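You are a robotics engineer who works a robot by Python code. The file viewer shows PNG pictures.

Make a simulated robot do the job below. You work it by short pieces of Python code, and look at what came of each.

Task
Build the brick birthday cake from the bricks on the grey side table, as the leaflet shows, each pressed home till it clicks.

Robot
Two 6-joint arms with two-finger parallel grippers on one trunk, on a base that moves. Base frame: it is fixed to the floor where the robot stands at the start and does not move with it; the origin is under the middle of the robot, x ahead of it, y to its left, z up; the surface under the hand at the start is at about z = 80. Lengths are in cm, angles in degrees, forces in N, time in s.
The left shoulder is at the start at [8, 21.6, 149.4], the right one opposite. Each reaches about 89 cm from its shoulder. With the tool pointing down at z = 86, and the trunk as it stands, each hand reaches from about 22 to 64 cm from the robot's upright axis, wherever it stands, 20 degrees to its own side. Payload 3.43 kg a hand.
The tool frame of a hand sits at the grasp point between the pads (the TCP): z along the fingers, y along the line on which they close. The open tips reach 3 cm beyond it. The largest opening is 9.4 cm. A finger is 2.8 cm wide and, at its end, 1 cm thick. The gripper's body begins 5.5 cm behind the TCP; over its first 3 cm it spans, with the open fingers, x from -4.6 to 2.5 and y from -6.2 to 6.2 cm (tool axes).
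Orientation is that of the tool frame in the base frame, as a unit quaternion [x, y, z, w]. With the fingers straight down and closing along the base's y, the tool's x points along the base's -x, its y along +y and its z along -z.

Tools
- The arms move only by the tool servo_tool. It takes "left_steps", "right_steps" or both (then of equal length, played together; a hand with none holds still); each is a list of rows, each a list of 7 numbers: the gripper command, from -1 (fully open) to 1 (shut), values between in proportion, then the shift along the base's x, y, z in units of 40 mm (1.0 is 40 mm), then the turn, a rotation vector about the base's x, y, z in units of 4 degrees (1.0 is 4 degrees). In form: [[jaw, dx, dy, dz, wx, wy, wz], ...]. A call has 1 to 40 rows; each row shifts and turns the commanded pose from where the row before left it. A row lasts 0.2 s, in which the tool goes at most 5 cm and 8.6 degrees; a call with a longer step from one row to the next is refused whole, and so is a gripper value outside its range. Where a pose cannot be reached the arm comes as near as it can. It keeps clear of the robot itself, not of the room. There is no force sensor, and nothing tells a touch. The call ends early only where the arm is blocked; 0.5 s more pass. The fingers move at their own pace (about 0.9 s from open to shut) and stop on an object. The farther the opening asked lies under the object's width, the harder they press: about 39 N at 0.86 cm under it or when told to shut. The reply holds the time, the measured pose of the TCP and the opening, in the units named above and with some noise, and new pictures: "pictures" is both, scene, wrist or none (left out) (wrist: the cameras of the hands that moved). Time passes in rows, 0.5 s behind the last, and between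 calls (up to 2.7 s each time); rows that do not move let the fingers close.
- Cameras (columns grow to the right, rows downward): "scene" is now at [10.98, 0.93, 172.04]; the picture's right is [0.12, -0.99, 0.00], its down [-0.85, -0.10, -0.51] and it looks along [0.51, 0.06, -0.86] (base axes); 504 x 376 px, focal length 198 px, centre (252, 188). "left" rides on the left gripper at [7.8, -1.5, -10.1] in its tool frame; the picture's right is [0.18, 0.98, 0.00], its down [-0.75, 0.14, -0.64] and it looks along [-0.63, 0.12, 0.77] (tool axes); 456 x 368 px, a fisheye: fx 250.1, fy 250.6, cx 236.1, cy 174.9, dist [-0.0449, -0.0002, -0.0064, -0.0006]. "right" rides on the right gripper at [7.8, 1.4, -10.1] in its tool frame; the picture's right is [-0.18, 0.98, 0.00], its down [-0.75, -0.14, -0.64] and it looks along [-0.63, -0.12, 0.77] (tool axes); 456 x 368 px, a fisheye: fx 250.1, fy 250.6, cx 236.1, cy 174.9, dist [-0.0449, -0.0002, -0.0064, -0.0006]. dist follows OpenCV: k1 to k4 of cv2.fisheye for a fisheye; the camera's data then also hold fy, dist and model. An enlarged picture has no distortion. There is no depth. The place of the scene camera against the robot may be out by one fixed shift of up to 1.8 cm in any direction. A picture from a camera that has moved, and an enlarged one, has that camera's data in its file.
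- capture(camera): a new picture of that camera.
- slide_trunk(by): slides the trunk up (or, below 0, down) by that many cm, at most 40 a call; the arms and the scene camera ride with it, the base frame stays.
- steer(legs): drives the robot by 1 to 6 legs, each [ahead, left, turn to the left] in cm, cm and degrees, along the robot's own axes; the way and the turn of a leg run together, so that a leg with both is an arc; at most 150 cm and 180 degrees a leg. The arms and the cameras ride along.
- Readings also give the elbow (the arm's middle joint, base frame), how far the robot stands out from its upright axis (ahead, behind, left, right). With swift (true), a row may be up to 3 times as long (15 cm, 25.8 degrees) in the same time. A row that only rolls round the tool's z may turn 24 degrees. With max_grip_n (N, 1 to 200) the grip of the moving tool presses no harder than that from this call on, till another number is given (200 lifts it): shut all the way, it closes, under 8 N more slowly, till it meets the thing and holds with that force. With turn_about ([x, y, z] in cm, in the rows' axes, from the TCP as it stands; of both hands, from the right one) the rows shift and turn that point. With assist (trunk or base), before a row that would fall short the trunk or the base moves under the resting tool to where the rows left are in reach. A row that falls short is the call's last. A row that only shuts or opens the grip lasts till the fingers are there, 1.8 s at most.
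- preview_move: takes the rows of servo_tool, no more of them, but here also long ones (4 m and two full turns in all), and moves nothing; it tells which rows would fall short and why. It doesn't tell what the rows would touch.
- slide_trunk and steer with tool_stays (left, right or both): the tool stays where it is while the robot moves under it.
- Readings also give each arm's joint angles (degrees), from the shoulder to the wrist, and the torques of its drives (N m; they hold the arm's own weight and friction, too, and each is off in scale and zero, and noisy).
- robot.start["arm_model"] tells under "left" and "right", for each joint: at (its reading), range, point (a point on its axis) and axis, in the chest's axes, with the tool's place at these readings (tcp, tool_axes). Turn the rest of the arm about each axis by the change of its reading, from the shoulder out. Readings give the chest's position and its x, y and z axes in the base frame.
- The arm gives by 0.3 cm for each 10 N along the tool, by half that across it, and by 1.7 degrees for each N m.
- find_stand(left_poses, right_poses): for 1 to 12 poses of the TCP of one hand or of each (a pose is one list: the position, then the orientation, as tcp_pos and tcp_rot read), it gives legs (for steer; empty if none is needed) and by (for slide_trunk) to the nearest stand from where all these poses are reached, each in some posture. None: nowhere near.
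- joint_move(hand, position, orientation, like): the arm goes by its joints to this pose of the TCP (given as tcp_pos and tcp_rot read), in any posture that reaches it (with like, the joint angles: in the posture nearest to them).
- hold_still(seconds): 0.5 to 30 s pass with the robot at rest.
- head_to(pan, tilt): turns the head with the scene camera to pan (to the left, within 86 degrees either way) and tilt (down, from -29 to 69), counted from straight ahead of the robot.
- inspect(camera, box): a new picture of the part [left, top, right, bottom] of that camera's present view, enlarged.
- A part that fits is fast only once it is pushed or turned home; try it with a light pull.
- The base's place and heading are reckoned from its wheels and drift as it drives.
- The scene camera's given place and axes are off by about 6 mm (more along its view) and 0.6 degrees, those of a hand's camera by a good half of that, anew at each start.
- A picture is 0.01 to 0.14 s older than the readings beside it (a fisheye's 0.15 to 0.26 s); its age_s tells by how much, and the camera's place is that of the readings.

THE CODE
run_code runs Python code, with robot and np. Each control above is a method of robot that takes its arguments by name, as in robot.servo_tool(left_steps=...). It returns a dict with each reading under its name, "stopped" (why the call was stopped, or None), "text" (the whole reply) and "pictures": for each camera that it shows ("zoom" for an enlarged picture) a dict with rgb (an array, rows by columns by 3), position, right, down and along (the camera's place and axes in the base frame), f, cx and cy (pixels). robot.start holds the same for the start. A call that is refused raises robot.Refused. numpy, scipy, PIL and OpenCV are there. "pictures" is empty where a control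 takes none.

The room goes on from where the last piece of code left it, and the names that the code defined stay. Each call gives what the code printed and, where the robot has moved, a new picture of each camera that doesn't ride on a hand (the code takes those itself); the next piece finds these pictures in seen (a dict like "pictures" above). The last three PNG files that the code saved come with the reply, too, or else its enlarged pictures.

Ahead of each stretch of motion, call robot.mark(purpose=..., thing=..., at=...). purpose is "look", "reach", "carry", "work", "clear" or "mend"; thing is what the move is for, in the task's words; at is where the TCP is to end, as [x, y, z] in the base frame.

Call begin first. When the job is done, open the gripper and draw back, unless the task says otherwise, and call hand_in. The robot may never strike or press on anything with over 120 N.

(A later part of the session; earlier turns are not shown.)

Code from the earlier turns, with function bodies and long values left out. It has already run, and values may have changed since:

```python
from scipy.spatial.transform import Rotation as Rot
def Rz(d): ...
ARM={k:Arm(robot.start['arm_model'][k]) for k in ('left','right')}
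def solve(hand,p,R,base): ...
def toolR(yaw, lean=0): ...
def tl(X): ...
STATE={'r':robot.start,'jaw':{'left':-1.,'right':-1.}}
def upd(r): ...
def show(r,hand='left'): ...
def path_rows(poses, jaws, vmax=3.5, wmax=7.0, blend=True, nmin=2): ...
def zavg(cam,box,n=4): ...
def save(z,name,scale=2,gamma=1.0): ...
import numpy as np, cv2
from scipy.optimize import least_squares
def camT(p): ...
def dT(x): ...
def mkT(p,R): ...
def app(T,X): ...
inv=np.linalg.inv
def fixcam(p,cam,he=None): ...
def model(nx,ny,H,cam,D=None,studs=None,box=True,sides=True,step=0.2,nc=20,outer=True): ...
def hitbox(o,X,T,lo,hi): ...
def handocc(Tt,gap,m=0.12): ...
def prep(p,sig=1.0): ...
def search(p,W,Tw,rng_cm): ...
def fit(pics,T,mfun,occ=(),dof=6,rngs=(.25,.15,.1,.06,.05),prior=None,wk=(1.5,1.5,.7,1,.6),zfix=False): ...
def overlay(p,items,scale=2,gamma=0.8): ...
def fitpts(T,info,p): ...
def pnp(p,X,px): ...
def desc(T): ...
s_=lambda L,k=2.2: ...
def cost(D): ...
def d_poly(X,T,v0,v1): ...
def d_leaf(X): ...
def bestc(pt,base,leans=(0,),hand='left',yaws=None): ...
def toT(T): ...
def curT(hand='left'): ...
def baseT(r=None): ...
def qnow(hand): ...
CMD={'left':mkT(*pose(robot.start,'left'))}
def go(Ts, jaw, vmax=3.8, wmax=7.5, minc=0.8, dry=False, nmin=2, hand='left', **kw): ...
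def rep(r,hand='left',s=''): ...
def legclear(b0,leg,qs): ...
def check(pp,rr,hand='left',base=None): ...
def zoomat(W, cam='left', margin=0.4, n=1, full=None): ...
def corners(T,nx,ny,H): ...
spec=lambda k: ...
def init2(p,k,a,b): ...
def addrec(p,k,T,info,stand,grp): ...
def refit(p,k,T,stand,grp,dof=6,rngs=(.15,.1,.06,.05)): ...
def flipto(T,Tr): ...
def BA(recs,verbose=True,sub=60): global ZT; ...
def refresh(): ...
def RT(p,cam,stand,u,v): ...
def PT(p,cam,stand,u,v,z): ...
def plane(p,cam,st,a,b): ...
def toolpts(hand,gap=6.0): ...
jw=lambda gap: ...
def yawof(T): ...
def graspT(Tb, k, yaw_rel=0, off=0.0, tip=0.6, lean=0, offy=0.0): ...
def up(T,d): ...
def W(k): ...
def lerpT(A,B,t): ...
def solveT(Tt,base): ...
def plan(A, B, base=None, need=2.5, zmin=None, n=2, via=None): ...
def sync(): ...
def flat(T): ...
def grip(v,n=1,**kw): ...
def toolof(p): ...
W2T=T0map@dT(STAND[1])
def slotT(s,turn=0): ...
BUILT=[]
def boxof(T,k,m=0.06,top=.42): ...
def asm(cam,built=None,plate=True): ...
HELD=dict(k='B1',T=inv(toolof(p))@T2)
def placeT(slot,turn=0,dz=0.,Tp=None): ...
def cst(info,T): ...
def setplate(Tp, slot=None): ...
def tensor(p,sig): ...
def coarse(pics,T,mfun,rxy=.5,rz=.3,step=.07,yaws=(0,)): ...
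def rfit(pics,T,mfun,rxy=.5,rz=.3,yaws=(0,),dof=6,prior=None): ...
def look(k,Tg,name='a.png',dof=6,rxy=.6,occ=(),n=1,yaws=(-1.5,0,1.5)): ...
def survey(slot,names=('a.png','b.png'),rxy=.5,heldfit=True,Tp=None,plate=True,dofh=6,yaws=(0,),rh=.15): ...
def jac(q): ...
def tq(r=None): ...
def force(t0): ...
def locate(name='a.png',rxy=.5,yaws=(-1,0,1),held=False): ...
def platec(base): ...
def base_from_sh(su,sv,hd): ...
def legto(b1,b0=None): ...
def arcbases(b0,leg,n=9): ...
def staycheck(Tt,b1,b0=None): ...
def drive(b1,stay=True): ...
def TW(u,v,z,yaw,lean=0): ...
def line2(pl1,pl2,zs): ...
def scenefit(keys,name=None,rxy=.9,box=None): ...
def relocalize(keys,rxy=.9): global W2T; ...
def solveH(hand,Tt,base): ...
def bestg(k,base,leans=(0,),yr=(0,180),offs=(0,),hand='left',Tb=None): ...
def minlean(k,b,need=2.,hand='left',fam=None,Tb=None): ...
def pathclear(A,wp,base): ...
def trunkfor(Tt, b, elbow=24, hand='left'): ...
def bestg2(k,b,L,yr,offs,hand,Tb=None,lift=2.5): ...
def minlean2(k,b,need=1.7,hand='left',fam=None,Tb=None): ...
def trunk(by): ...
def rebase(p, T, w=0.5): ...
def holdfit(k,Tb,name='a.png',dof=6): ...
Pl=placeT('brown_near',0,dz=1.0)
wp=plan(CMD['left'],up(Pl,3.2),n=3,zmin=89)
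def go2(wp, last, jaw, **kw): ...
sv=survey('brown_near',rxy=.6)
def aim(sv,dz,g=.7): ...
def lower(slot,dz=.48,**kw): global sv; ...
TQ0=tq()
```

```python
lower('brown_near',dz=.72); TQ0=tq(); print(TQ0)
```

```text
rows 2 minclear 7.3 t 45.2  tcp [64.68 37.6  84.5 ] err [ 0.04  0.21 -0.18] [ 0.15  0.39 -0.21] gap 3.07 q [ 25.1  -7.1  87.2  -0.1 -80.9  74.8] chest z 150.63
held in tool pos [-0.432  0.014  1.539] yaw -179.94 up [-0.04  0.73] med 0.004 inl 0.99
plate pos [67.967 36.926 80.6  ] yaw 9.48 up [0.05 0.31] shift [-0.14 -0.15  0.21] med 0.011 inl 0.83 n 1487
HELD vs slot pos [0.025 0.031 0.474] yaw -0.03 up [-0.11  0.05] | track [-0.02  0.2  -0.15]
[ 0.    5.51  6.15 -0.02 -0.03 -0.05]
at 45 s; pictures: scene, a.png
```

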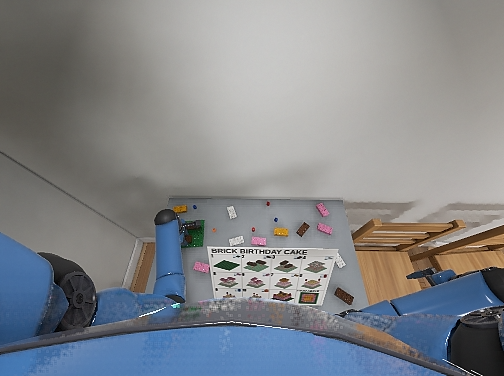

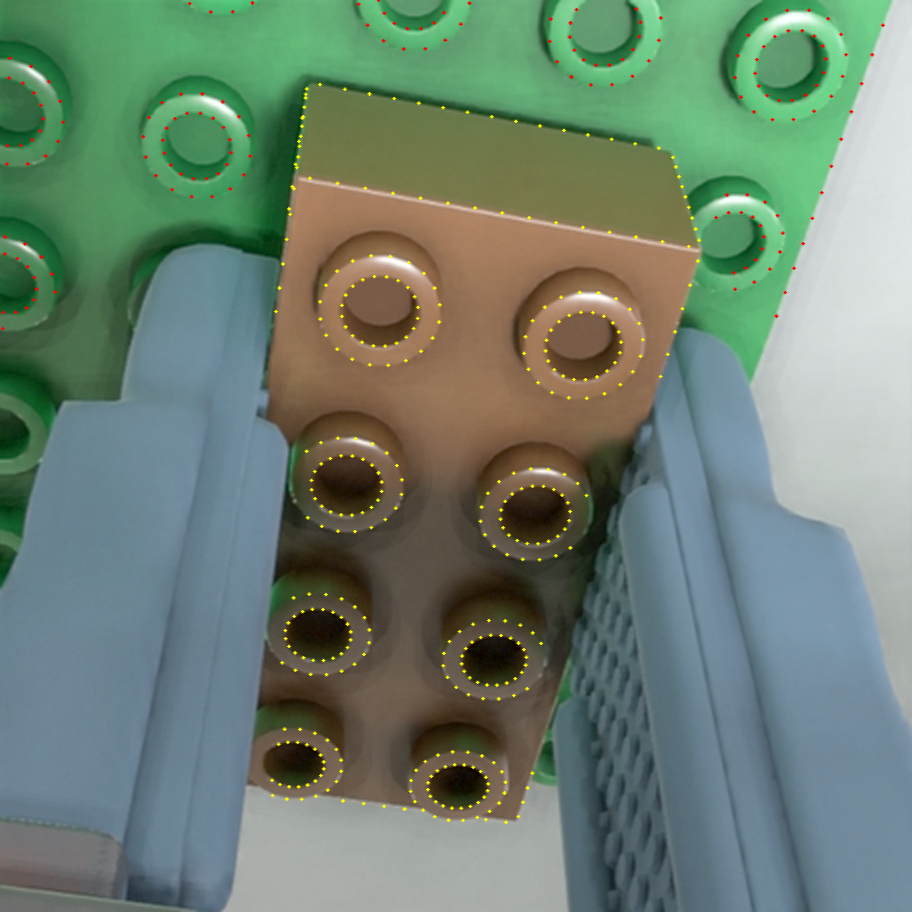

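```python
def press(slot,extra=1.45,**kw):
    global sv,NEUT
    d=sv['rel'][2,3]; NEUT=up(CMD['left'],-d)
    robot.mark(purpose='work',thing=THING,at=list(NEUT[:3,3]))
    r=go([up(NEUT,-extra)],STATE['jaw']['left'],vmax=.45); print('force',force(TQ0))
    sv=survey(slot,names=('a.png',),rxy=.35,**kw)
THING='brown brick'; press('brown_near')
```

```text
rows 6 minclear 7.1 t 46.7  tcp [64.67 37.54 84.21] err [0.03 0.15 1.45] [ 0.45 -0.32 -0.37] gap 3.07 q [ 25.   -6.8  86.1  -0.2 -79.6  74.9] chest z 150.52
force [ 10.1   3.2 -43.9]
held in tool pos [-0.43   0.017  1.537] yaw -179.97 up [0.01 0.72] med 0.005 inl 0.99
plate pos [68.034 37.015 80.453] yaw 10.02 up [ 0.29 -0.13] shift [ 0.07  0.08 -0.14] med 0.010 inl 0.83 n 1473
HELD vs slot pos [-0.061  0.174  0.43 ] yaw -0.54 up [-0.14  0.8 ] | track [-0.09  0.12  1.6 ]
at 47 s; pictures: scene, a.png
```

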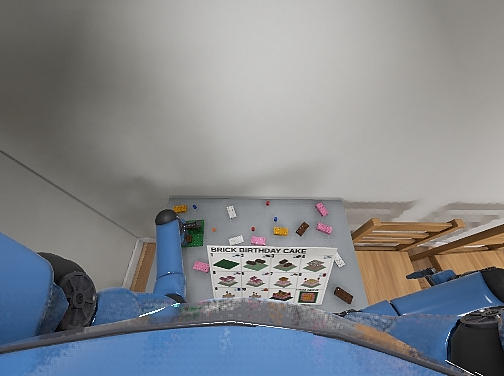

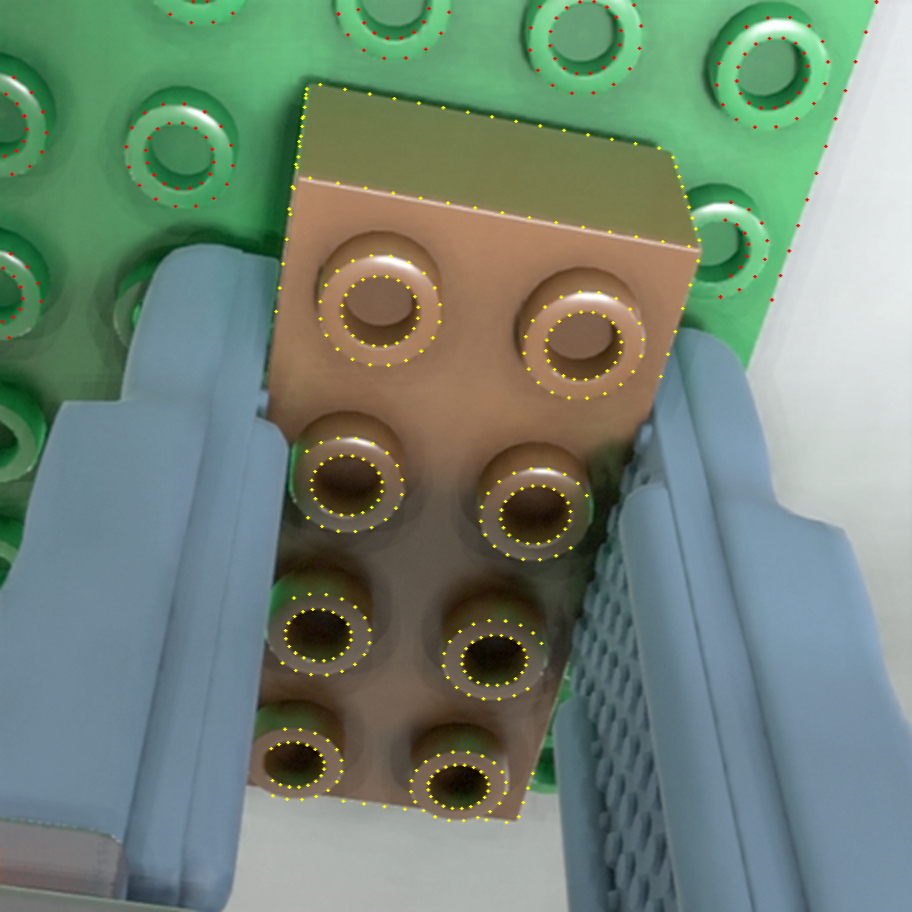

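```python
def fine(C,jaw=None,vmax=.8,wait=2,nmin=2):
    jaw=STATE['jaw']['left'] if jaw is None else jaw; Ts=C if isinstance(C,list) else [C]
    rows,pp,rr=path_rows([(T[:3,3],T[:3,:3]) for T in [CMD['left']]+Ts],[jaw]*(len(Ts)+1),vmax,5,nmin=nmin); c=check(pp,rr); assert c[:,0].min()>.3 and c[:,1].min()>.8,c
    r=upd(robot.servo_tool(left_steps=rows+[[jaw,0,0,0,0,0,0]]*wait)); CMD['left']=Ts[-1].copy(); STATE['jaw']['left']=jaw; rep(r,s='fine'); return r
robot.mark(purpose='mend',thing=THING,at=list(up(NEUT,.8)[:3,3]))
C=up(NEUT,.85); C[:3,3]+=sv['S'][:3,:3]@[.06,-.17,0]
fine([up(NEUT,.5),C]); sv=survey('brown_near',names=('a.png',),rxy=.4); setplate(sv['Tp'],'brown_near')
```

```text
fine t 48.0  tcp [64.87 37.53 84.89] err [ 0.07  0.05 -0.17] [ 0.24  0.32 -0.21] gap 3.07 q [ 24.9  -7.2  88.1  -0.1 -81.7  75.1] chest z 150.6
held in tool pos [-0.43   0.017  1.534] yaw -179.97 up [-0.01  0.82] med 0.004 inl 0.99
plate pos [68.089 37.175 80.44 ] yaw 10.01 up [ 0.25 -0.12] shift [ 0.12  0.24 -0.16] med 0.010 inl 0.84 n 1483
HELD vs slot pos [-0.075 -0.014  1.047] yaw -0.43 up [0.28 0.17] | track [ 0.01  0.22 -0.1 ]
at 48 s; pictures: scene, a.png
```

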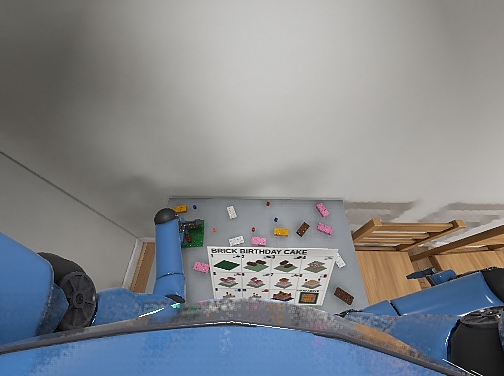

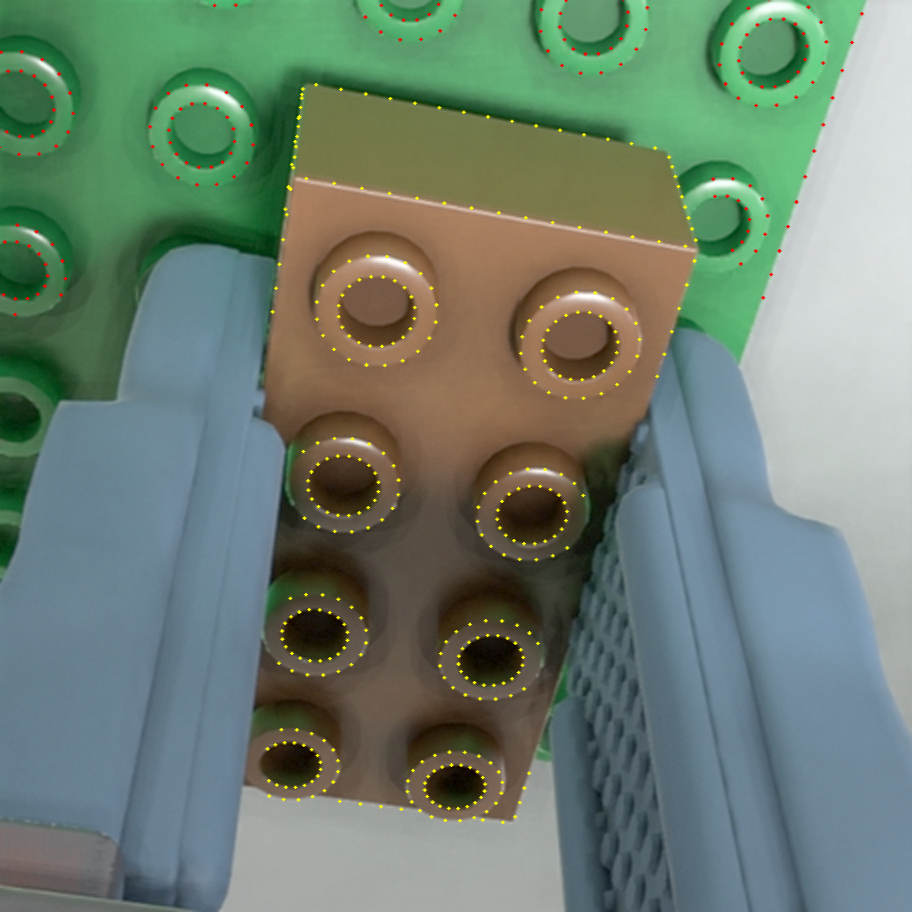

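```python
for i in range(2):
    r=upd(robot.hold_still(seconds=.6)); rep(r); sv=survey('brown_near',names=None,rxy=.3,heldfit=False); print(tq())
```

```text
t 48.6  tcp [64.88 37.55 84.87] err [ 0.08  0.07 -0.19] [ 0.24  0.32 -0.21] gap 3.07 q [ 24.9  -7.2  88.1  -0.1 -81.7  75.1] chest z 150.61
plate pos [68.105 37.171 80.448] yaw 10.00 up [ 0.22 -0.1 ] shift [ 0.01  0.   -0.01] med 0.011 inl 0.84 n 1486
HELD vs slot pos [-0.063 -0.007  1.021] yaw -0.41 up [0.26 0.13] | track [ 0.02  0.23 -0.12]
[ 0.04  5.8   6.26 -0.08  0.11 -0.04]
 t 49.2  tcp [64.89 37.55 84.86] err [ 0.09  0.07 -0.2 ] [ 0.08  0.3  -0.21] gap 3.07 q [ 24.9  -7.2  88.   -0.1 -81.7  75.1] chest z 150.61
plate pos [68.113 37.179 80.448] yaw 10.01 up [ 0.23 -0.12] shift [ 0.02  0.01 -0.01] med 0.011 inl 0.83 n 1489
HELD vs slot pos [-0.06  -0.008  1.01 ] yaw -0.42 up [0.27 0.14] | track [ 0.03  0.24 -0.13]
[-0.3   5.88  6.49 -0.03  0.06 -0.04]
at 49 s; pictures: scene, 200_zoom.png, 203_zoom.png, 204_zoom.png
```

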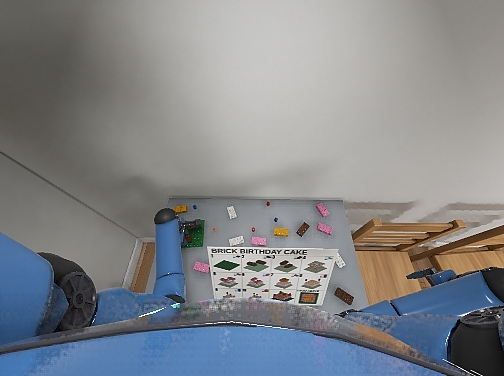

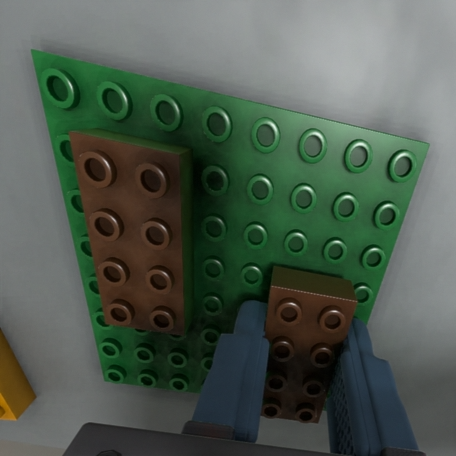

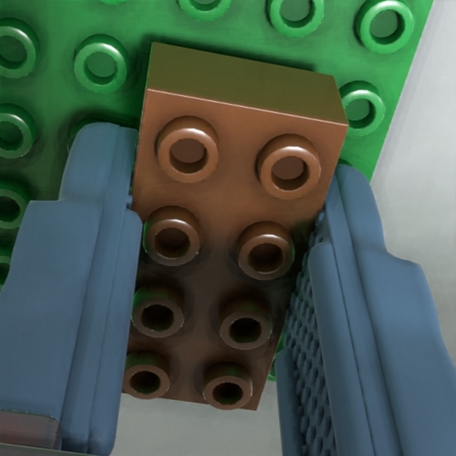

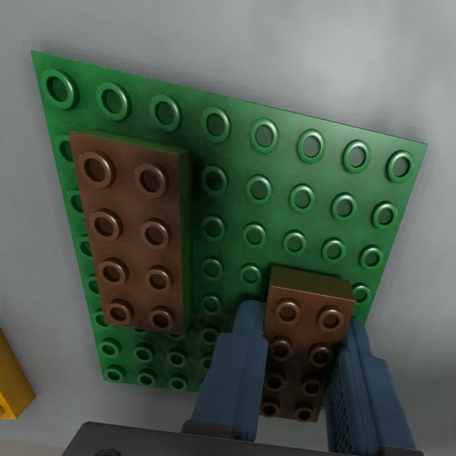

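```python
def lower(slot,dz=.62,**kw):
    global sv
    fine(aim(sv,dz)); sv=survey(slot,names=('a.png',),rxy=.35,**kw); assert sv['ok']; setplate(sv['Tp'],slot)
def press(slot,extra=1.3,**kw):
    global sv,NEUT,TQ0
    TQ0=tq(); d=sv['rel'][2,3]; NEUT=up(CMD['left'],-d)
    robot.mark(purpose='work',thing=THING,at=list(NEUT[:3,3]))
    fine(up(NEUT,-extra),vmax=.45,wait=1); print('force',force(TQ0))
    sv=survey(slot,names=('a.png',),rxy=.35,**kw)
def aligned(tol=.045):
    a=app(sv['rel'],np.array([[s*(spec(HELD['k'])[0]-1)*.8,0,-spec(HELD['k'])[2]] for s in(1,-1)])); e=np.linalg.norm(a[:,:2],axis=1) if spec(HELD['k'])[0]==1 else np.linalg.norm(a[:,:2]-[[2.4,0],[-2.4,0]],axis=1)
    print('stud errors',e.round(3)); return e.max()<tol
robot.mark(purpose='carry',thing=THING,at=list(NEUT[:3,3]))
lower('brown_near')
if aligned(): press('brown_near')
```

```text
fine t 50.1  tcp [64.78 37.61 84.41] err [-0.    0.07 -0.25] [ 0.06  0.19 -0.14] gap 3.07 q [ 25.1  -6.9  87.   -0.1 -80.9  75.4] chest z 150.61
held in tool pos [-0.433  0.018  1.538] yaw -179.96 up [0.03 0.85] med 0.004 inl 0.99
plate pos [68.056 37.148 80.528] yaw 9.99 up [ 0.14 -0.22] shift [-0.04 -0.02  0.07] med 0.011 inl 0.82 n 1484
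HELD vs slot pos [0.029 0.014 0.568] yaw 0.09 up [0.26 0.11] | track [-0.05  0.23 -0.1 ]
stud errors [0.025 0.022]
fine t 51.6  tcp [64.85 37.72 84.09] err [0.07 0.18 1.29] [ 0.3  -0.6  -0.14] gap 3.07 q [ 25.3  -6.5  85.4  -0.1 -79.1  75.2] chest z 150.56
force [  5.8   0.5 -36.3]
held in tool pos [-0.407  0.016  1.504] yaw 179.93 up [-0.34  0.68] med 0.005 inl 0.99
plate pos [68.14  37.115 80.327] yaw 10.08 up [ 0.11 -0.1 ] shift [ 0.08 -0.03 -0.21] med 0.011 inl 0.82 n 1472
HELD vs slot pos [-0.014  0.008  0.218] yaw -0.00 up [0.34 0.79] | track [0.01 0.17 1.18]
at 52 s; pictures: scene, a.png
```

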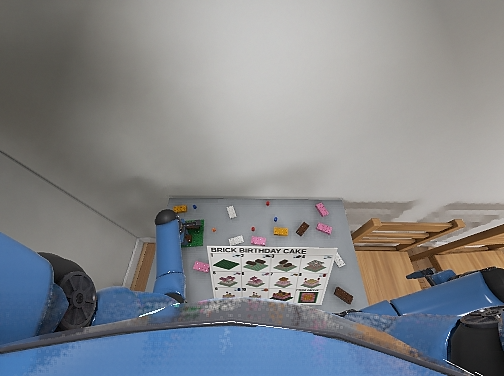

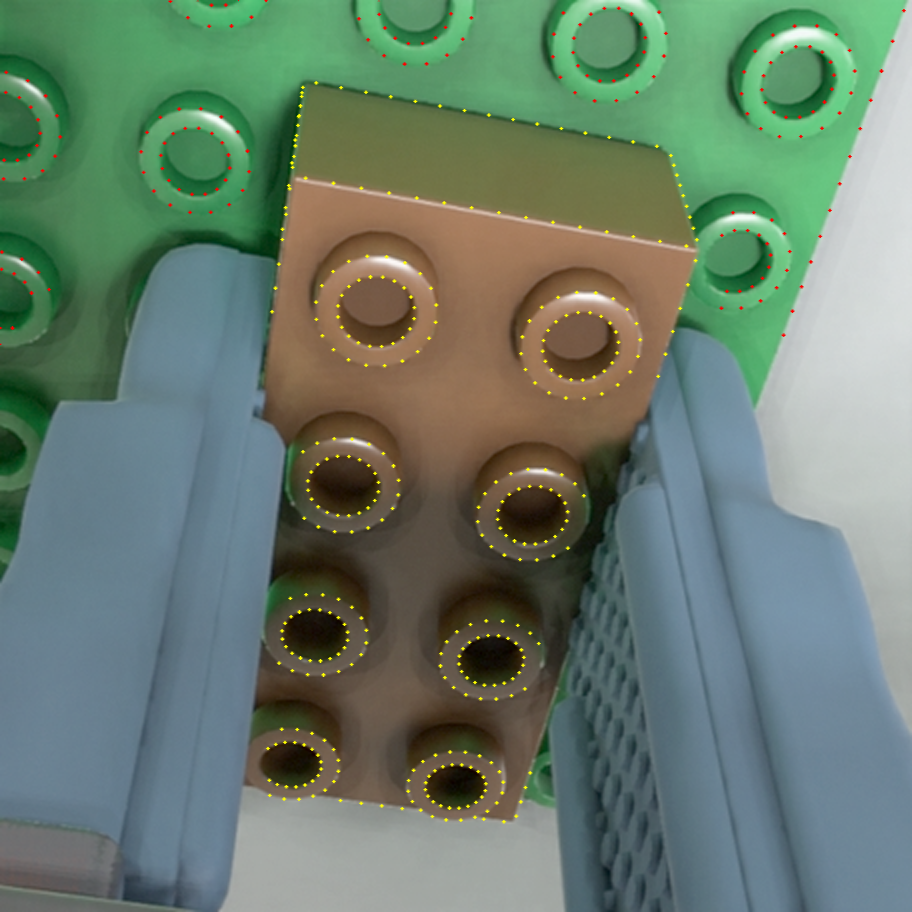

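```python
def more(slot,d,**kw):
    global sv
    fine(up(CMD['left'],-d),vmax=.4,wait=1); print('force',force(TQ0)); sv=survey(slot,names=('a.png',),rxy=.35,**kw)
more('brown_near',.6)
```

```text
fine t 52.5  tcp [64.85 37.72 84.09] err [0.07 0.18 1.89] [ 0.3  -0.6  -0.14] gap 3.07 q [ 25.3  -6.2  85.   -0.1 -79.   75.1] chest z 150.54
force [  7.2   0.3 -46.9]
held in tool pos [-0.408  0.016  1.506] yaw 179.94 up [-0.32  0.68] med 0.005 inl 0.99
plate pos [68.143 37.112 80.333] yaw 10.08 up [ 0.11 -0.1 ] shift [ 0.08 -0.03 -0.21] med 0.011 inl 0.82 n 1472
HELD vs slot pos [-0.013  0.009  0.214] yaw -0.01 up [0.28 0.8 ] | track [0.01 0.17 1.78]
at 53 s; pictures: scene, a.png
```

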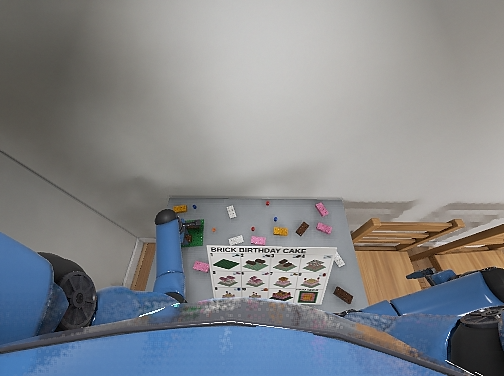

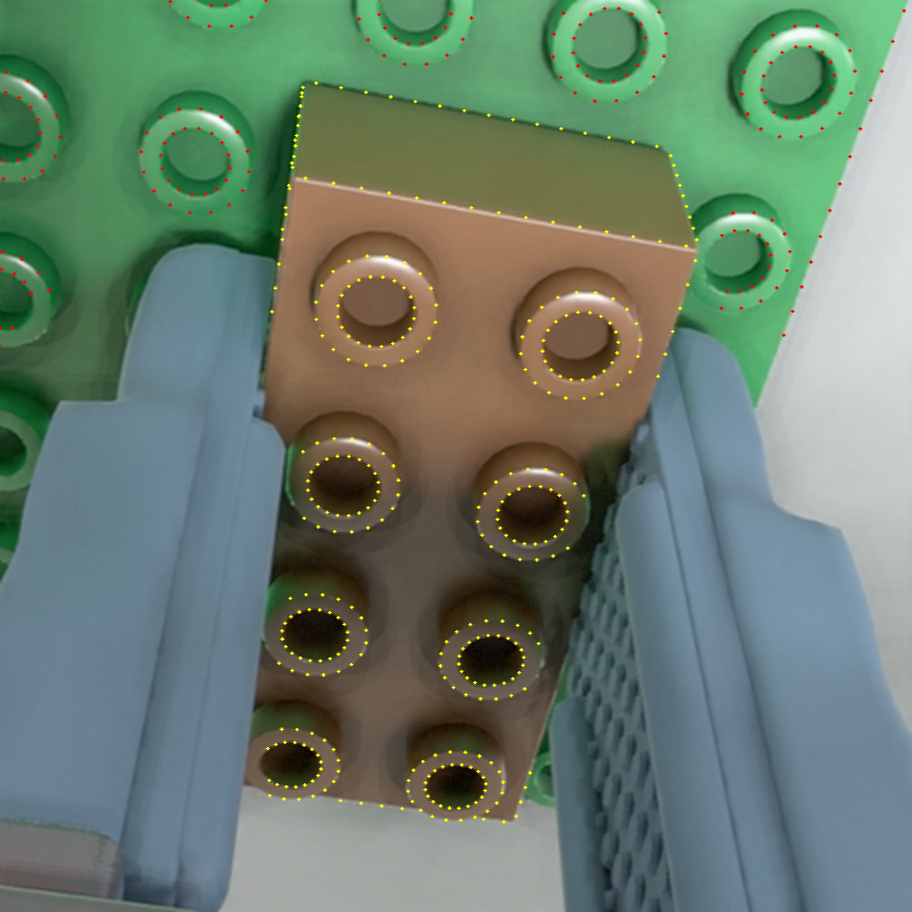

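```python
robot.mark(purpose='mend',thing=THING,at=list(up(NEUT,.6)[:3,3]))
fine(up(NEUT,.2),vmax=1.,wait=0); grip(jw(3.9)); fine(up(NEUT,.62),wait=0); grip(1.0,n=2)
HELD['T'][2,3]+=.42
sv=survey('brown_near',names=('a.png',),rxy=.35,rh=.3)
```

```text
fine t 53.8  tcp [64.97 37.64 84.12] err [ 0.19  0.1  -0.18] [ 0.14  0.28 -0.05] gap 3.07 q [ 24.7  -6.8  86.3  -0.2 -80.3  75.9] chest z 150.51
grip t 54.5  tcp [64.95 37.63 84.13] err [ 0.17  0.09 -0.17] [ 0.14  0.28 -0.05] gap 3.86 q [ 24.7  -6.7  86.1  -0.3 -80.2  75.9] chest z 150.53
fine t 55.2  tcp [64.93 37.64 84.6 ] err [ 0.15  0.1  -0.12] [ 0.14  0.28 -0.05] gap 3.86 q [ 24.9  -7.   87.3  -0.3 -81.1  75.7] chest z 150.53
grip t 56.4  tcp [64.93 37.64 84.59] err [ 0.15  0.1  -0.13] [ 0.14  0.28 -0.05] gap 3.05 q [ 24.9  -7.   87.3  -0.3 -81.2  75.7] chest z 150.53
held in tool pos [-0.371  0.017  2.049] yaw 179.87 up [-0.39  1.55] med 0.006 inl 0.96
plate pos [68.155 36.981 80.347] yaw 10.42 up [ 0.13 -0.15] shift [ 0.09 -0.16 -0.19] med 0.011 inl 0.83 n 1505
HELD vs slot pos [-0.011  0.009  0.214] yaw 0.01 up [0.44 0.82] | track [ 0.05  0.06 -0.18]
at 56 s; pictures: scene, a.png
```

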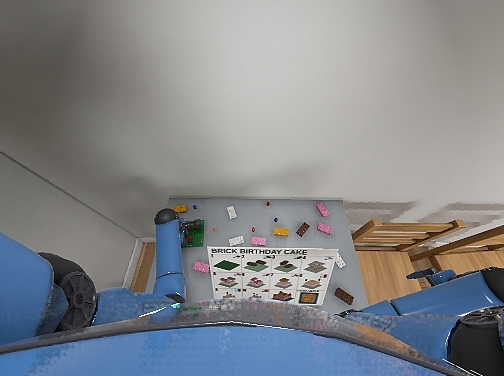

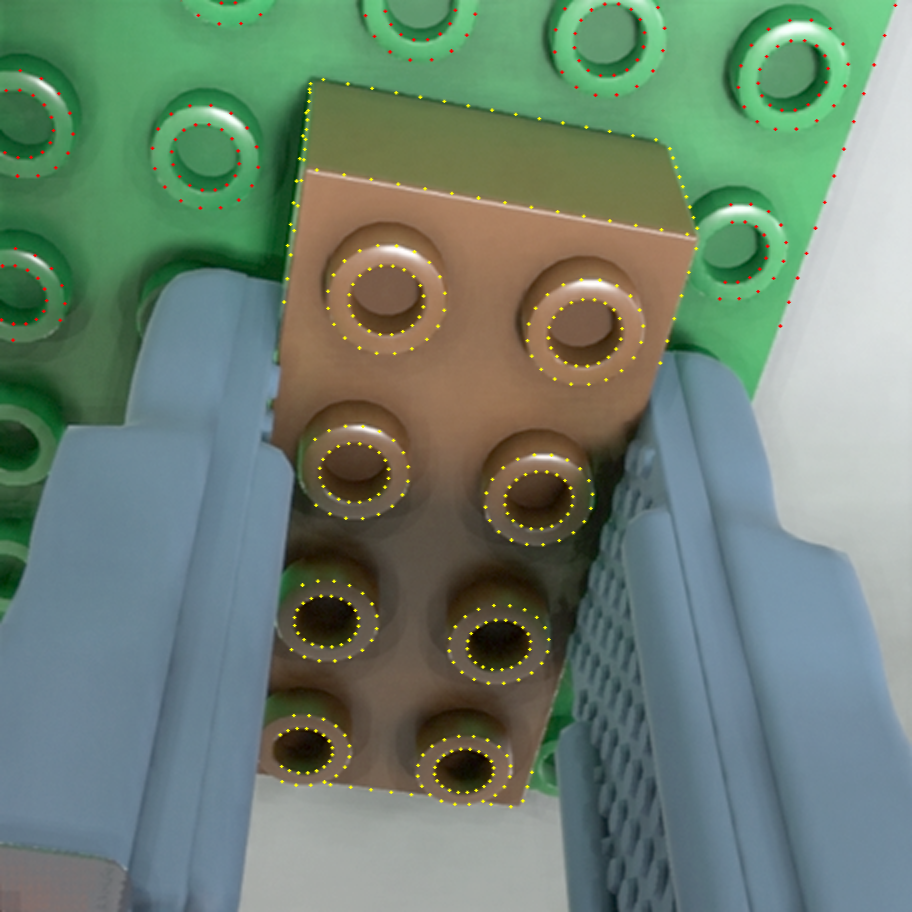

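```python
press('brown_near',extra=1.4)
```

```text
fine t 57.8  tcp [64.89 37.63 84.41] err [0.11 0.09 1.31] [ 0.39  0.22 -0.14] gap 3.05 q [ 25.1  -6.2  85.7  -0.3 -80.4  75.5] chest z 150.63
force [  4.2   1.3 -33.5]
held in tool pos [-0.389  0.018  2.056] yaw 179.91 up [-0.02  1.06] med 0.004 inl 0.99
plate pos [68.157 36.97  80.259] yaw 10.36 up [ 0.11 -0.04] shift [ 0.1  -0.17 -0.28] med 0.010 inl 0.83 n 1511
HELD vs slot pos [ 0.005 -0.001  0.022] yaw -0.02 up [-0.08  0.4 ] | track [0.06 0.05 1.16]
at 58 s; pictures: scene, a.png
```

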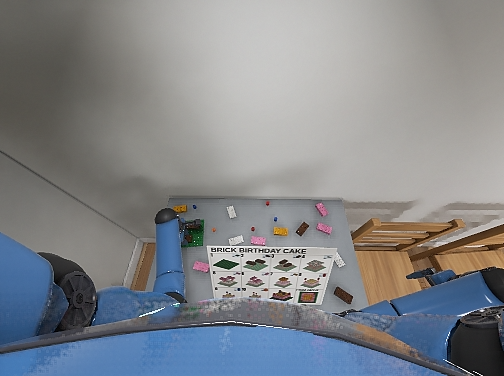

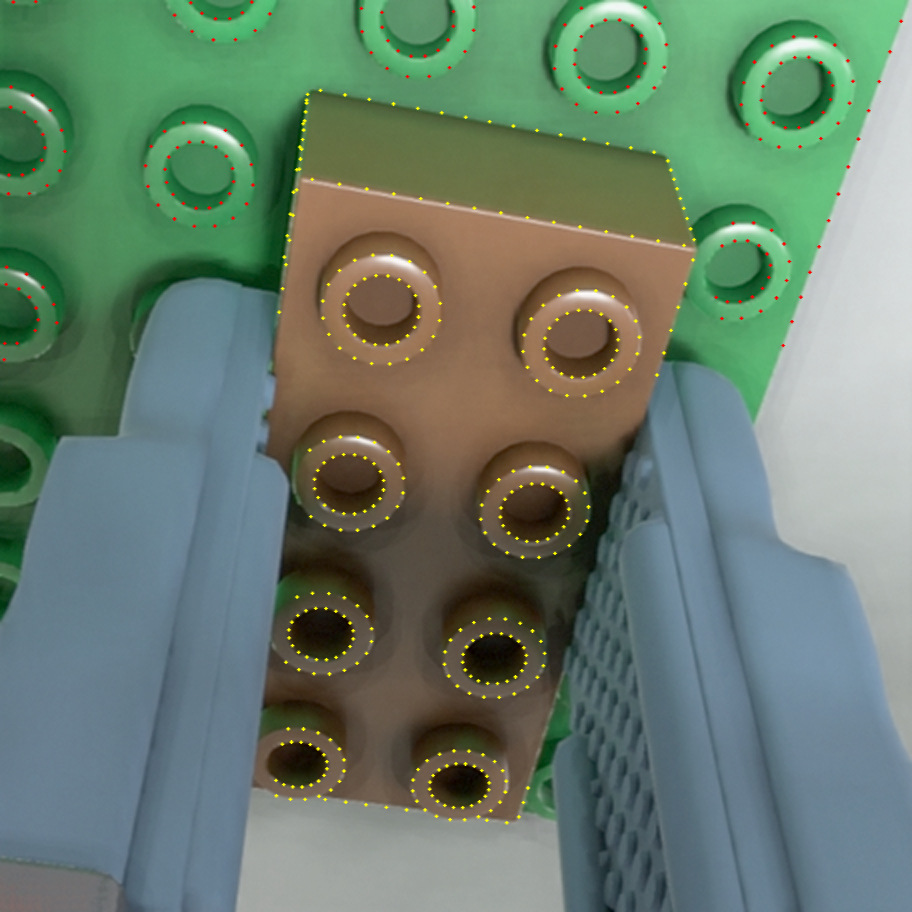

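```python
more('brown_near',.5)
def pull(slot,d=.25,**kw):
    global sv
    fine(up(NEUT,d),vmax=.9,wait=2); print('force',force(TQ0)); sv=survey(slot,names=('a.png',),rxy=.4,**kw)
pull('brown_near')
```

```text
fine t 58.6  tcp [64.88 37.63 84.4 ] err [0.1  0.09 1.8 ] [ 0.26 -0.12 -0.14] gap 3.05 q [ 25.1  -6.3  85.8  -0.2 -80.1  75.5] chest z 150.48
force [  5.2  -1.6 -43. ]
held in tool pos [-0.392  0.015  2.058] yaw 179.90 up [-0.03  0.77] med 0.004 inl 0.99
plate pos [68.077 36.991 80.374] yaw 10.29 up [ 0.07 -0.07] shift [ 0.02 -0.15 -0.17] med 0.010 inl 0.82 n 1498
HELD vs slot pos [ 0.009 -0.004  0.01 ] yaw -0.03 up [-0.05  0.36] | track [-0.03  0.08  1.76]
fine t 60.0  tcp [64.92 37.53 84.78] err [ 0.14 -0.01  0.03] [ 0.14  0.28 -0.05] gap 3.05 q [ 25.   -7.1  87.7  -0.3 -81.4  75.6] chest z 150.48
force [-0.5 -2.3  1.7]
held in tool pos [-0.393  0.012  2.055] yaw 179.92 up [-0.02  0.67] med 0.004 inl 0.98
plate pos [68.008 37.056 80.711] yaw 10.27 up [0.51 0.04] shift [-0.05 -0.08  0.17] med 0.010 inl 0.84 n 1505
HELD vs slot pos [ 0.008 -0.004  0.015] yaw -0.05 up [-0.05  0.32] | track [-0.08  0.15 -0.02]
at 60 s; pictures: scene, a.png
```

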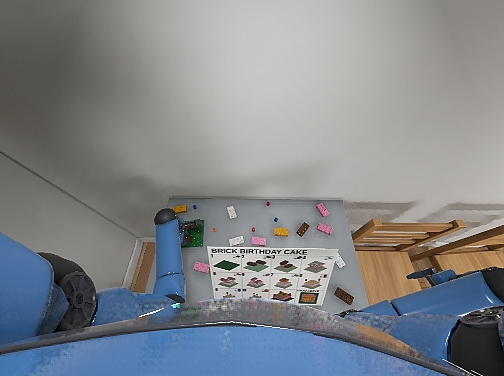

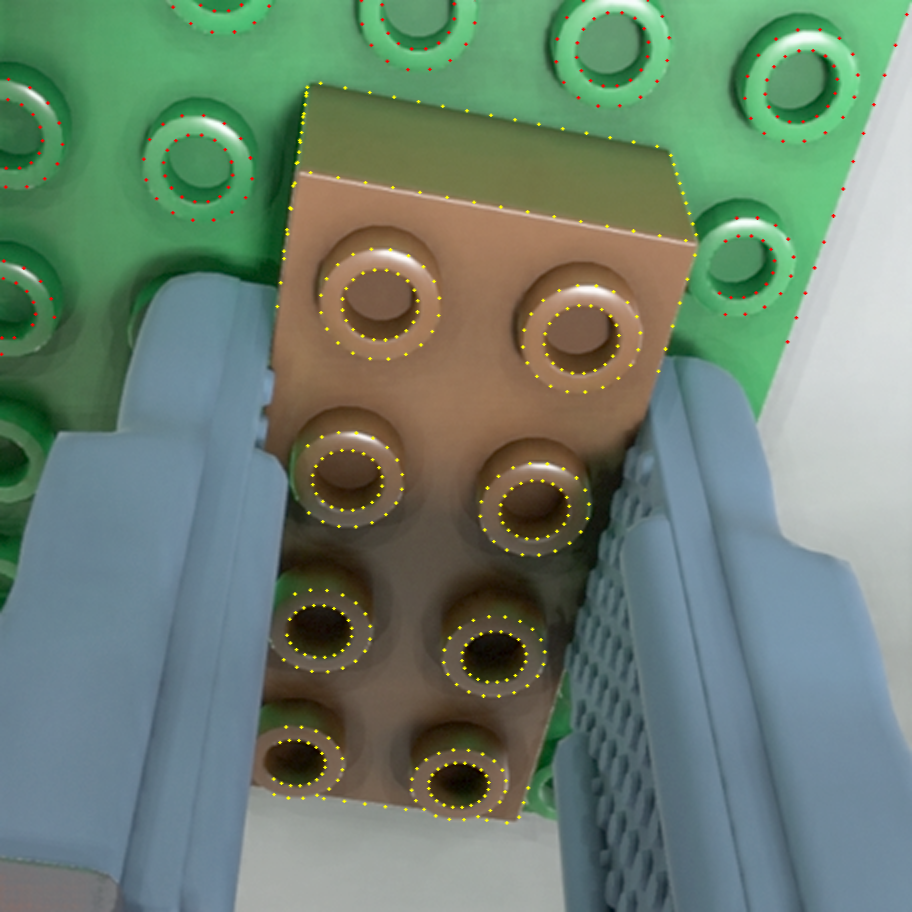

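```python
def release(slot,gap,dz=-.03):
    robot.mark(purpose='clear',thing=THING,at=list(up(NEUT,3)[:3,3]))
    jaw=STATE['jaw']['left']; d=(NEUT[2,3]+dz-CMD['left'][2,3])/4
    r=upd(robot.servo_tool(left_steps=[[jaw,0,0,d,0,0,0],[jaw,0,0,0,0,0,0],[jw(gap),0,0,0,0,0,0]])); CMD['left']=up(CMD['left'],d*4); STATE['jaw']['left']=jw(gap); rep(r,s='release')
    BUILT.append(slot); Tp2,i2,p2=locate(); assert i2['inl']>.65; setplate(Tp2)
release('brown_near',4.4)
TIP=3.19
def graspT(Tb,k,yaw_rel=0,off=0.,tip=0.65,lean=0,offy=0.):
    H=spec(k)[2]; R=toolR(yaw_rel,lean); e=Rz(yaw_rel)
    tipc=np.array([0,0,-H+tip+1.38*abs(np.sin(np.radians(lean)))])+e@[off,offy,0]
    return Tb@mkT(tipc-TIP*R[:,2],R)
def prepick(k,yr,off,lean,tip,lift=3.0,hov=2.8,elbow=26,zmin=88,n=3,mid=None):
    b=baseT(); G=graspT(W(k),k,yr,off,tip,lean); tz=trunkfor(toT(G),b,elbow=elbow); drop=max(0,b[3]-tz); drop=drop if drop>.4 else 0
    Hv=up(G,hov); Hi=up(G,max(hov,drop)); L=up(CMD['left'],lift)
    for nm,T,z_ in(('G',G,b[3]-drop),('Hv arm',Hv,b[3]-drop),('Hi',Hi,b[3])):
        q,jm,c=solveT(toT(T),b[:3]+[z_]); print(nm,q,round(jm,1),round(c,2))
    wp=[L]+plan(L,Hi,n=n,zmin=min(zmin,toT(Hi)[2,3]+1),via=mid); print('drop',round(drop,2),'path',pathclear(CMD['left'],wp,b),[toT(T)[:3,3].round(1) for T in wp])
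    return dict(k=k,G=G,wp=wp,drop=drop,hov=hov,args=(yr,off,tip,lean))
pk=prepick('B4',0,-1.6,0,.68)
```

```text
release t 61.1  tcp [64.8  37.61 84.45] err [ 0.02  0.07 -0.02] [ 0.39  0.22 -0.22] gap 4.44 q [ 25.   -7.2  87.2  -0.3 -80.6  75.6] chest z 150.49
plate pos [67.952 36.923 80.38 ] yaw 10.37 up [ 0.22 -0.06] shift [-0.11 -0.22 -0.16] med 0.011 inl 0.80 n 1578
G [-47.531  40.298  26.      0.011 -66.312  11.922] 8.0 2.1
Hv arm [-47.531  35.089  41.295   0.011 -76.397  11.925] 23.3 1.14
Hi [-47.531  40.298  26.      0.011 -66.312  11.922] 8.0 6.14
drop 5.04 path (22, np.float64(8.0), np.float64(2.4)) [array([67.6, 31.7, 87.4]), array([68.6, 18.2, 93.7]), array([70.5,  5.3, 95.7]), array([71.8, -8.2, 94.6]), array([ 72.3, -21.2,  88.6])]
at 61 s; pictures: scene, a.png
```

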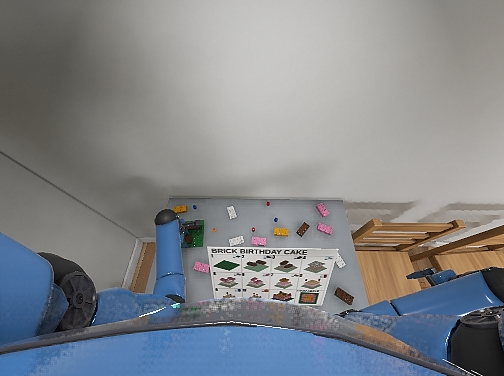

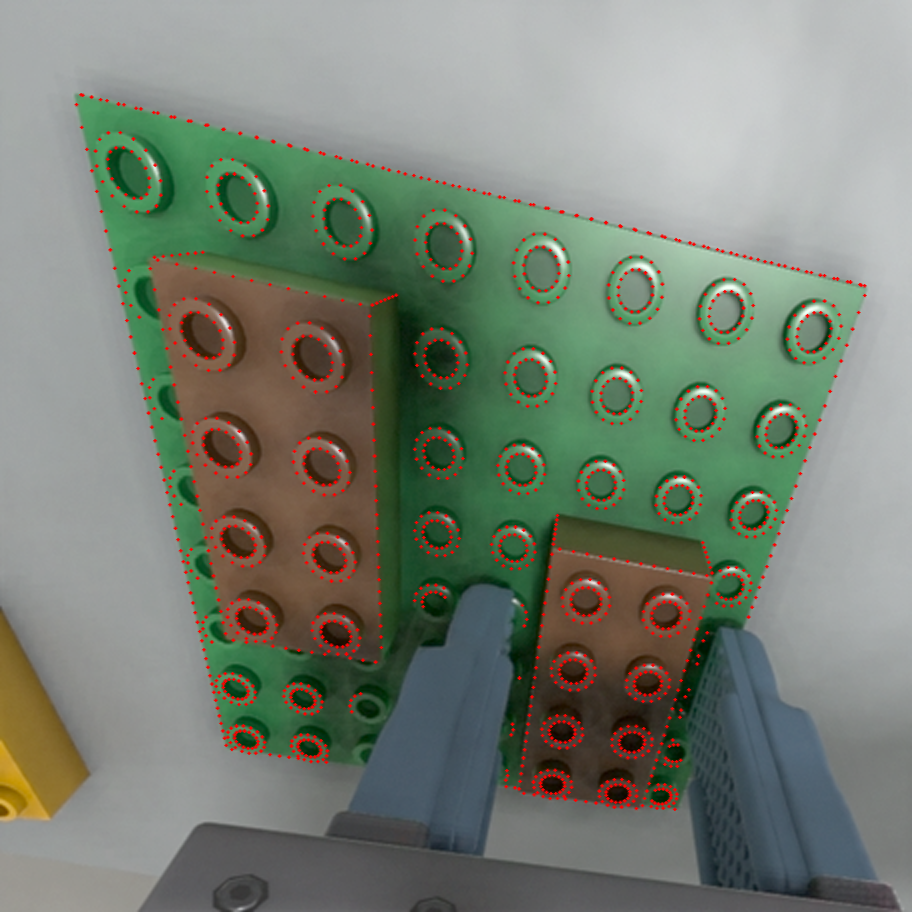

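```python
def plan(A,B,base=None,need=2.5,zmin=None,n=2,via=None,hand='left',wl=.14):
    base=base or baseT(); A_,B_=toT(A),toT(B); ts=np.arange(1,n+1)/(n+1)
    zmin=min(A_[2,3],B_[2,3]) if zmin is None else zmin
    b0=[lerpT(A_,B_,t) for t in ts] if via is None else [toT(v) for v in via]
    def sol(T):
        q,jm,c=solve(hand,T[:3,3],T[:3,:3],base)
        if q is None:
            w=Rz(base[2]).T@(T[:3,3]-20.5*T[:3,2]-[base[0],base[1],base[3]])-ARM[hand].sh; return None,-7-5*(np.linalg.norm(w)-68.39),3.
        return q,jm,c
    ca,cb=sol(A_)[2],sol(B_)[2]
    def wps(x): 
        x=x.reshape(-1,5); return [A_]+[mkT(T[:3,3]+a[:3],Rot.from_rotvec(np.radians([a[3],a[4],0])).as_matrix()@T[:3,:3]) for T,a in zip(b0,x)]+[B_]
    def res(x):
        w=wps(x); r=[]; m=len(w)-1
        for i in range(m):
            for t in(.25,.5,.75,1):
                if i==m-1 and t==1: continue
                T=lerpT(w[i],w[i+1],t); q,jm,c=sol(T); s=(i+t)/m
                r+=[5*max(0,min(need,ca+s*8,cb+(1-s)*8)-c),.8*max(0,6-jm)]
        for T in w[1:-1]: r.append(3*max(0,zmin-T[2,3]))
        xx=np.vstack([np.zeros(5),x.reshape(-1,5),np.zeros(5)])
        return np.r_[r,(np.diff(xx,axis=0)*[.13,.13,.13,wl,wl]).ravel()]
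    s=least_squares(res,np.zeros(5*len(b0)),x_scale=1.,max_nfev=40)
    return [inv(W2T)@T for T in wps(s.x)[1:]]
def fly(wp,jaw,wait=2,minc=1.3,hand='left',jawdelay=1,vmax=3.8):
    Ts=[CMD[hand]]+list(wp); j0=STATE['jaw'][hand]; jaws=[j0]*(1+jawdelay)+[jaw]*(len(Ts)-1-jawdelay); jaws[-1]=jaw
    rows,pp,rr=path_rows([(T[:3,3],T[:3,:3]) for T in Ts],jaws,vmax,7.5); c=check(pp,rr,hand)
    if c[:,0].min()<.3 or c[:,1].min()<minc: print(c.T); raise RuntimeError('path not safe')
    pv=robot.preview_move(**{hand+'_steps':rows})['text']; assert pv.startswith('every row'),pv
    l=np.array(rows.pop()); rows+=[[jaw]+[float(x) for x in l[1:]*f] for f in(.7,.3)]+[[jaw,0,0,0,0,0,0]]*wait
    r=upd(robot.servo_tool(**{hand+'_steps':rows})); CMD[hand]=wp[-1].copy(); STATE['jaw'][hand]=jaw; rep(r,hand,'rows %d minclear %.1f'%(len(rows),c[:,1].min())); return r
def settle(t=.5): upd(robot.hold_still(seconds=t))
pk=prepick('B4',0,-1.6,0,.68); print([T[:3,2].round(2) for T in pk['wp']])
robot.mark(purpose='reach',thing=THING,at=list(pk['G'][:3,3]))
fly(pk['wp'],jw(5.4),wait=2)
T,info,p=look('B4',W('B4')); print('rel to tool',desc(inv(toolof(p))@T)); print('track',toolof(p)[:3,3]-CMD['left'][:3,3])
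```

```text
G [-47.531  40.298  26.      0.011 -66.312  11.922] 8.0 2.1
Hv arm [-47.531  35.089  41.295   0.011 -76.397  11.925] 23.3 1.14
Hi [-47.531  40.298  26.      0.011 -66.312  11.922] 8.0 6.14
drop 5.04 path (22, np.float64(8.0), np.float64(2.5)) [array([67.6, 31.7, 87.4]), array([68.7, 17.5, 94. ]), array([70.6,  5.6, 95.4]), array([72.1, -8.2, 95. ]), array([ 72.3, -21.2,  88.6])]
[array([-0.01, -0.  , -1.  ]), array([-0.01,  0.  , -1.  ]), array([-0.01, -0.  , -1.  ]), array([-0.01,  0.  , -1.  ]), array([ 0.,  0., -1.])]
rows 23 minclear 2.5 t 65.8  tcp [ 74.1  -14.54  88.58] err [ 0.03  0.18 -0.05] [-0.07 -0.22 -0.02] gap 5.44 q [-47.4  39.2  28.   -0.2 -66.9  11.9] chest z 150.49
B4 pos [ 75.236 -15.734  81.652] yaw -35.96 up [-0.28 -0.51] | shift [-0.13 -0.07  0.01] med 0.006 inl 0.94 n 431
rel to tool pos [-1.744 -0.282  6.829] yaw -180.00 up [-0.36 -0.46]
track [-0.118  0.247 -0.16 ]
at 66 s; pictures: scene, a.png
```

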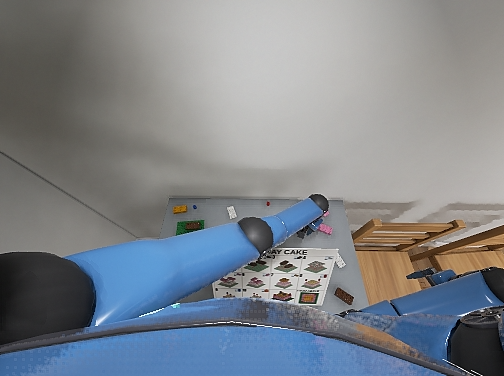

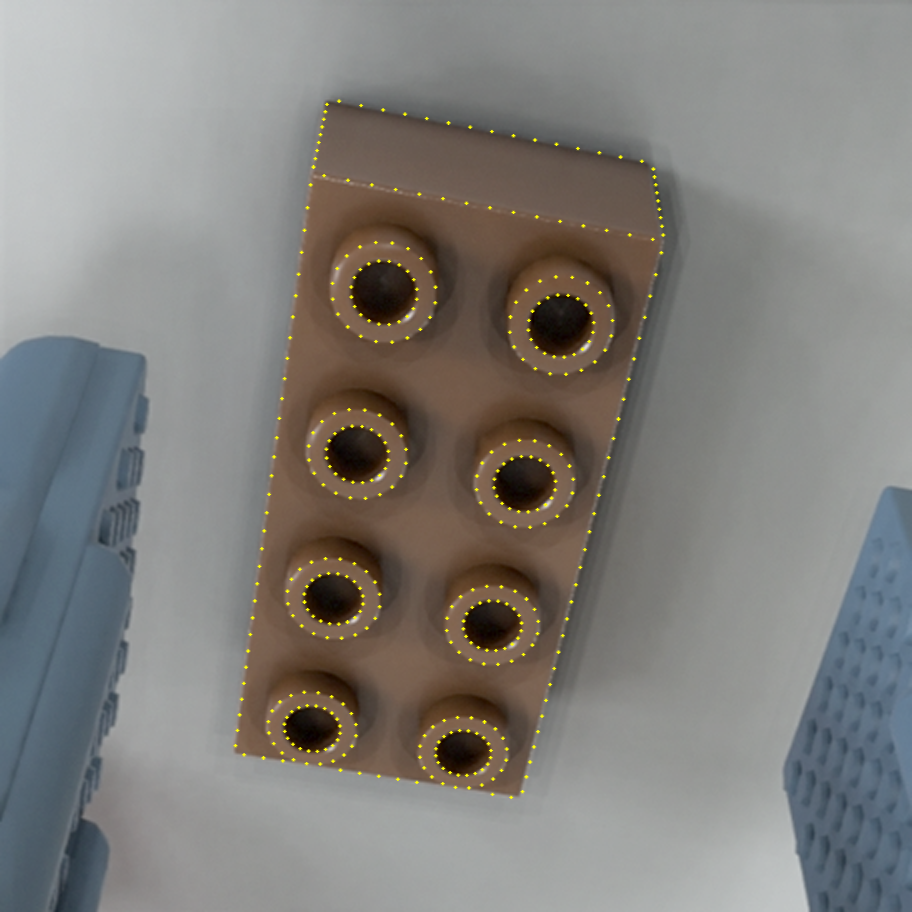

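```python
def grasp(pk,gap=None,jaw=1.0,name='a.png',dof=6,Tg=None,**kw):
    k=pk['k']; yr,off,tip,lean=pk['args']
    T,info,p=look(k,W(k) if Tg is None else Tg,name=None,dof=dof); assert info['inl']>.7
    Tb=rebase(p,T); G=graspT(Tb,k,yr,off,tip,lean); print('to go',(G[:3,3]-CMD['left'][:3,3]).round(2))
    fine(G,jaw=jw(gap) if gap else None,vmax=1.5,wait=0); grip(jaw,**kw); settle()
    return holdfit(k,Tb,name,dof=dof)
trunk(-4.6); settle()
grasp(pk)
print('tips above underside',HELD['T'][2,3]+1.92-TIP)
```

```text
trunk -4.6 t 67.0  tcp [ 74.16 -14.41  83.95] err [ 0.09  0.31 -0.08] [ 0.   -0.36 -0.02] gap 5.44 q [-47.4  39.6  27.3  -0.2 -66.6  12. ] chest z 146.05
   travel left [-79.1, 4.9]
B4 pos [ 75.327 -15.717  81.764] yaw -36.02 up [-0.2  -0.01] | shift [-0.04 -0.06  0.12] med 0.006 inl 0.95 n 421
to go [-0.04 -0.26 -0.37]
fine t 68.4  tcp [ 74.05 -14.71  83.55] err [ 0.02  0.07 -0.16] [ 0.26 -0.32 -0.23] gap 5.44 q [-47.7  42.4  20.8  -0.5 -63.3  12. ] chest z 146.01
grip t 69.3  tcp [ 74.05 -14.66  83.67] err [ 0.02  0.12 -0.04] [ 0.26 -0.32 -0.09] gap 3.06 q [-47.6  42.4  20.9  -0.4 -63.5  12. ] chest z 145.98
B4 pos [ 75.395 -15.754  81.756] yaw -36.39 up [-0.01  0.17] | shift [ 0.07 -0.04 -0.01] med 0.005 inl 0.96 n 301
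in tool pos [-1.683  0.012  1.884] yaw -179.88 up [0.12 0.53] gap 3.06
tips above underside 0.6139559041182951
at 70 s; pictures: scene, a.png
```

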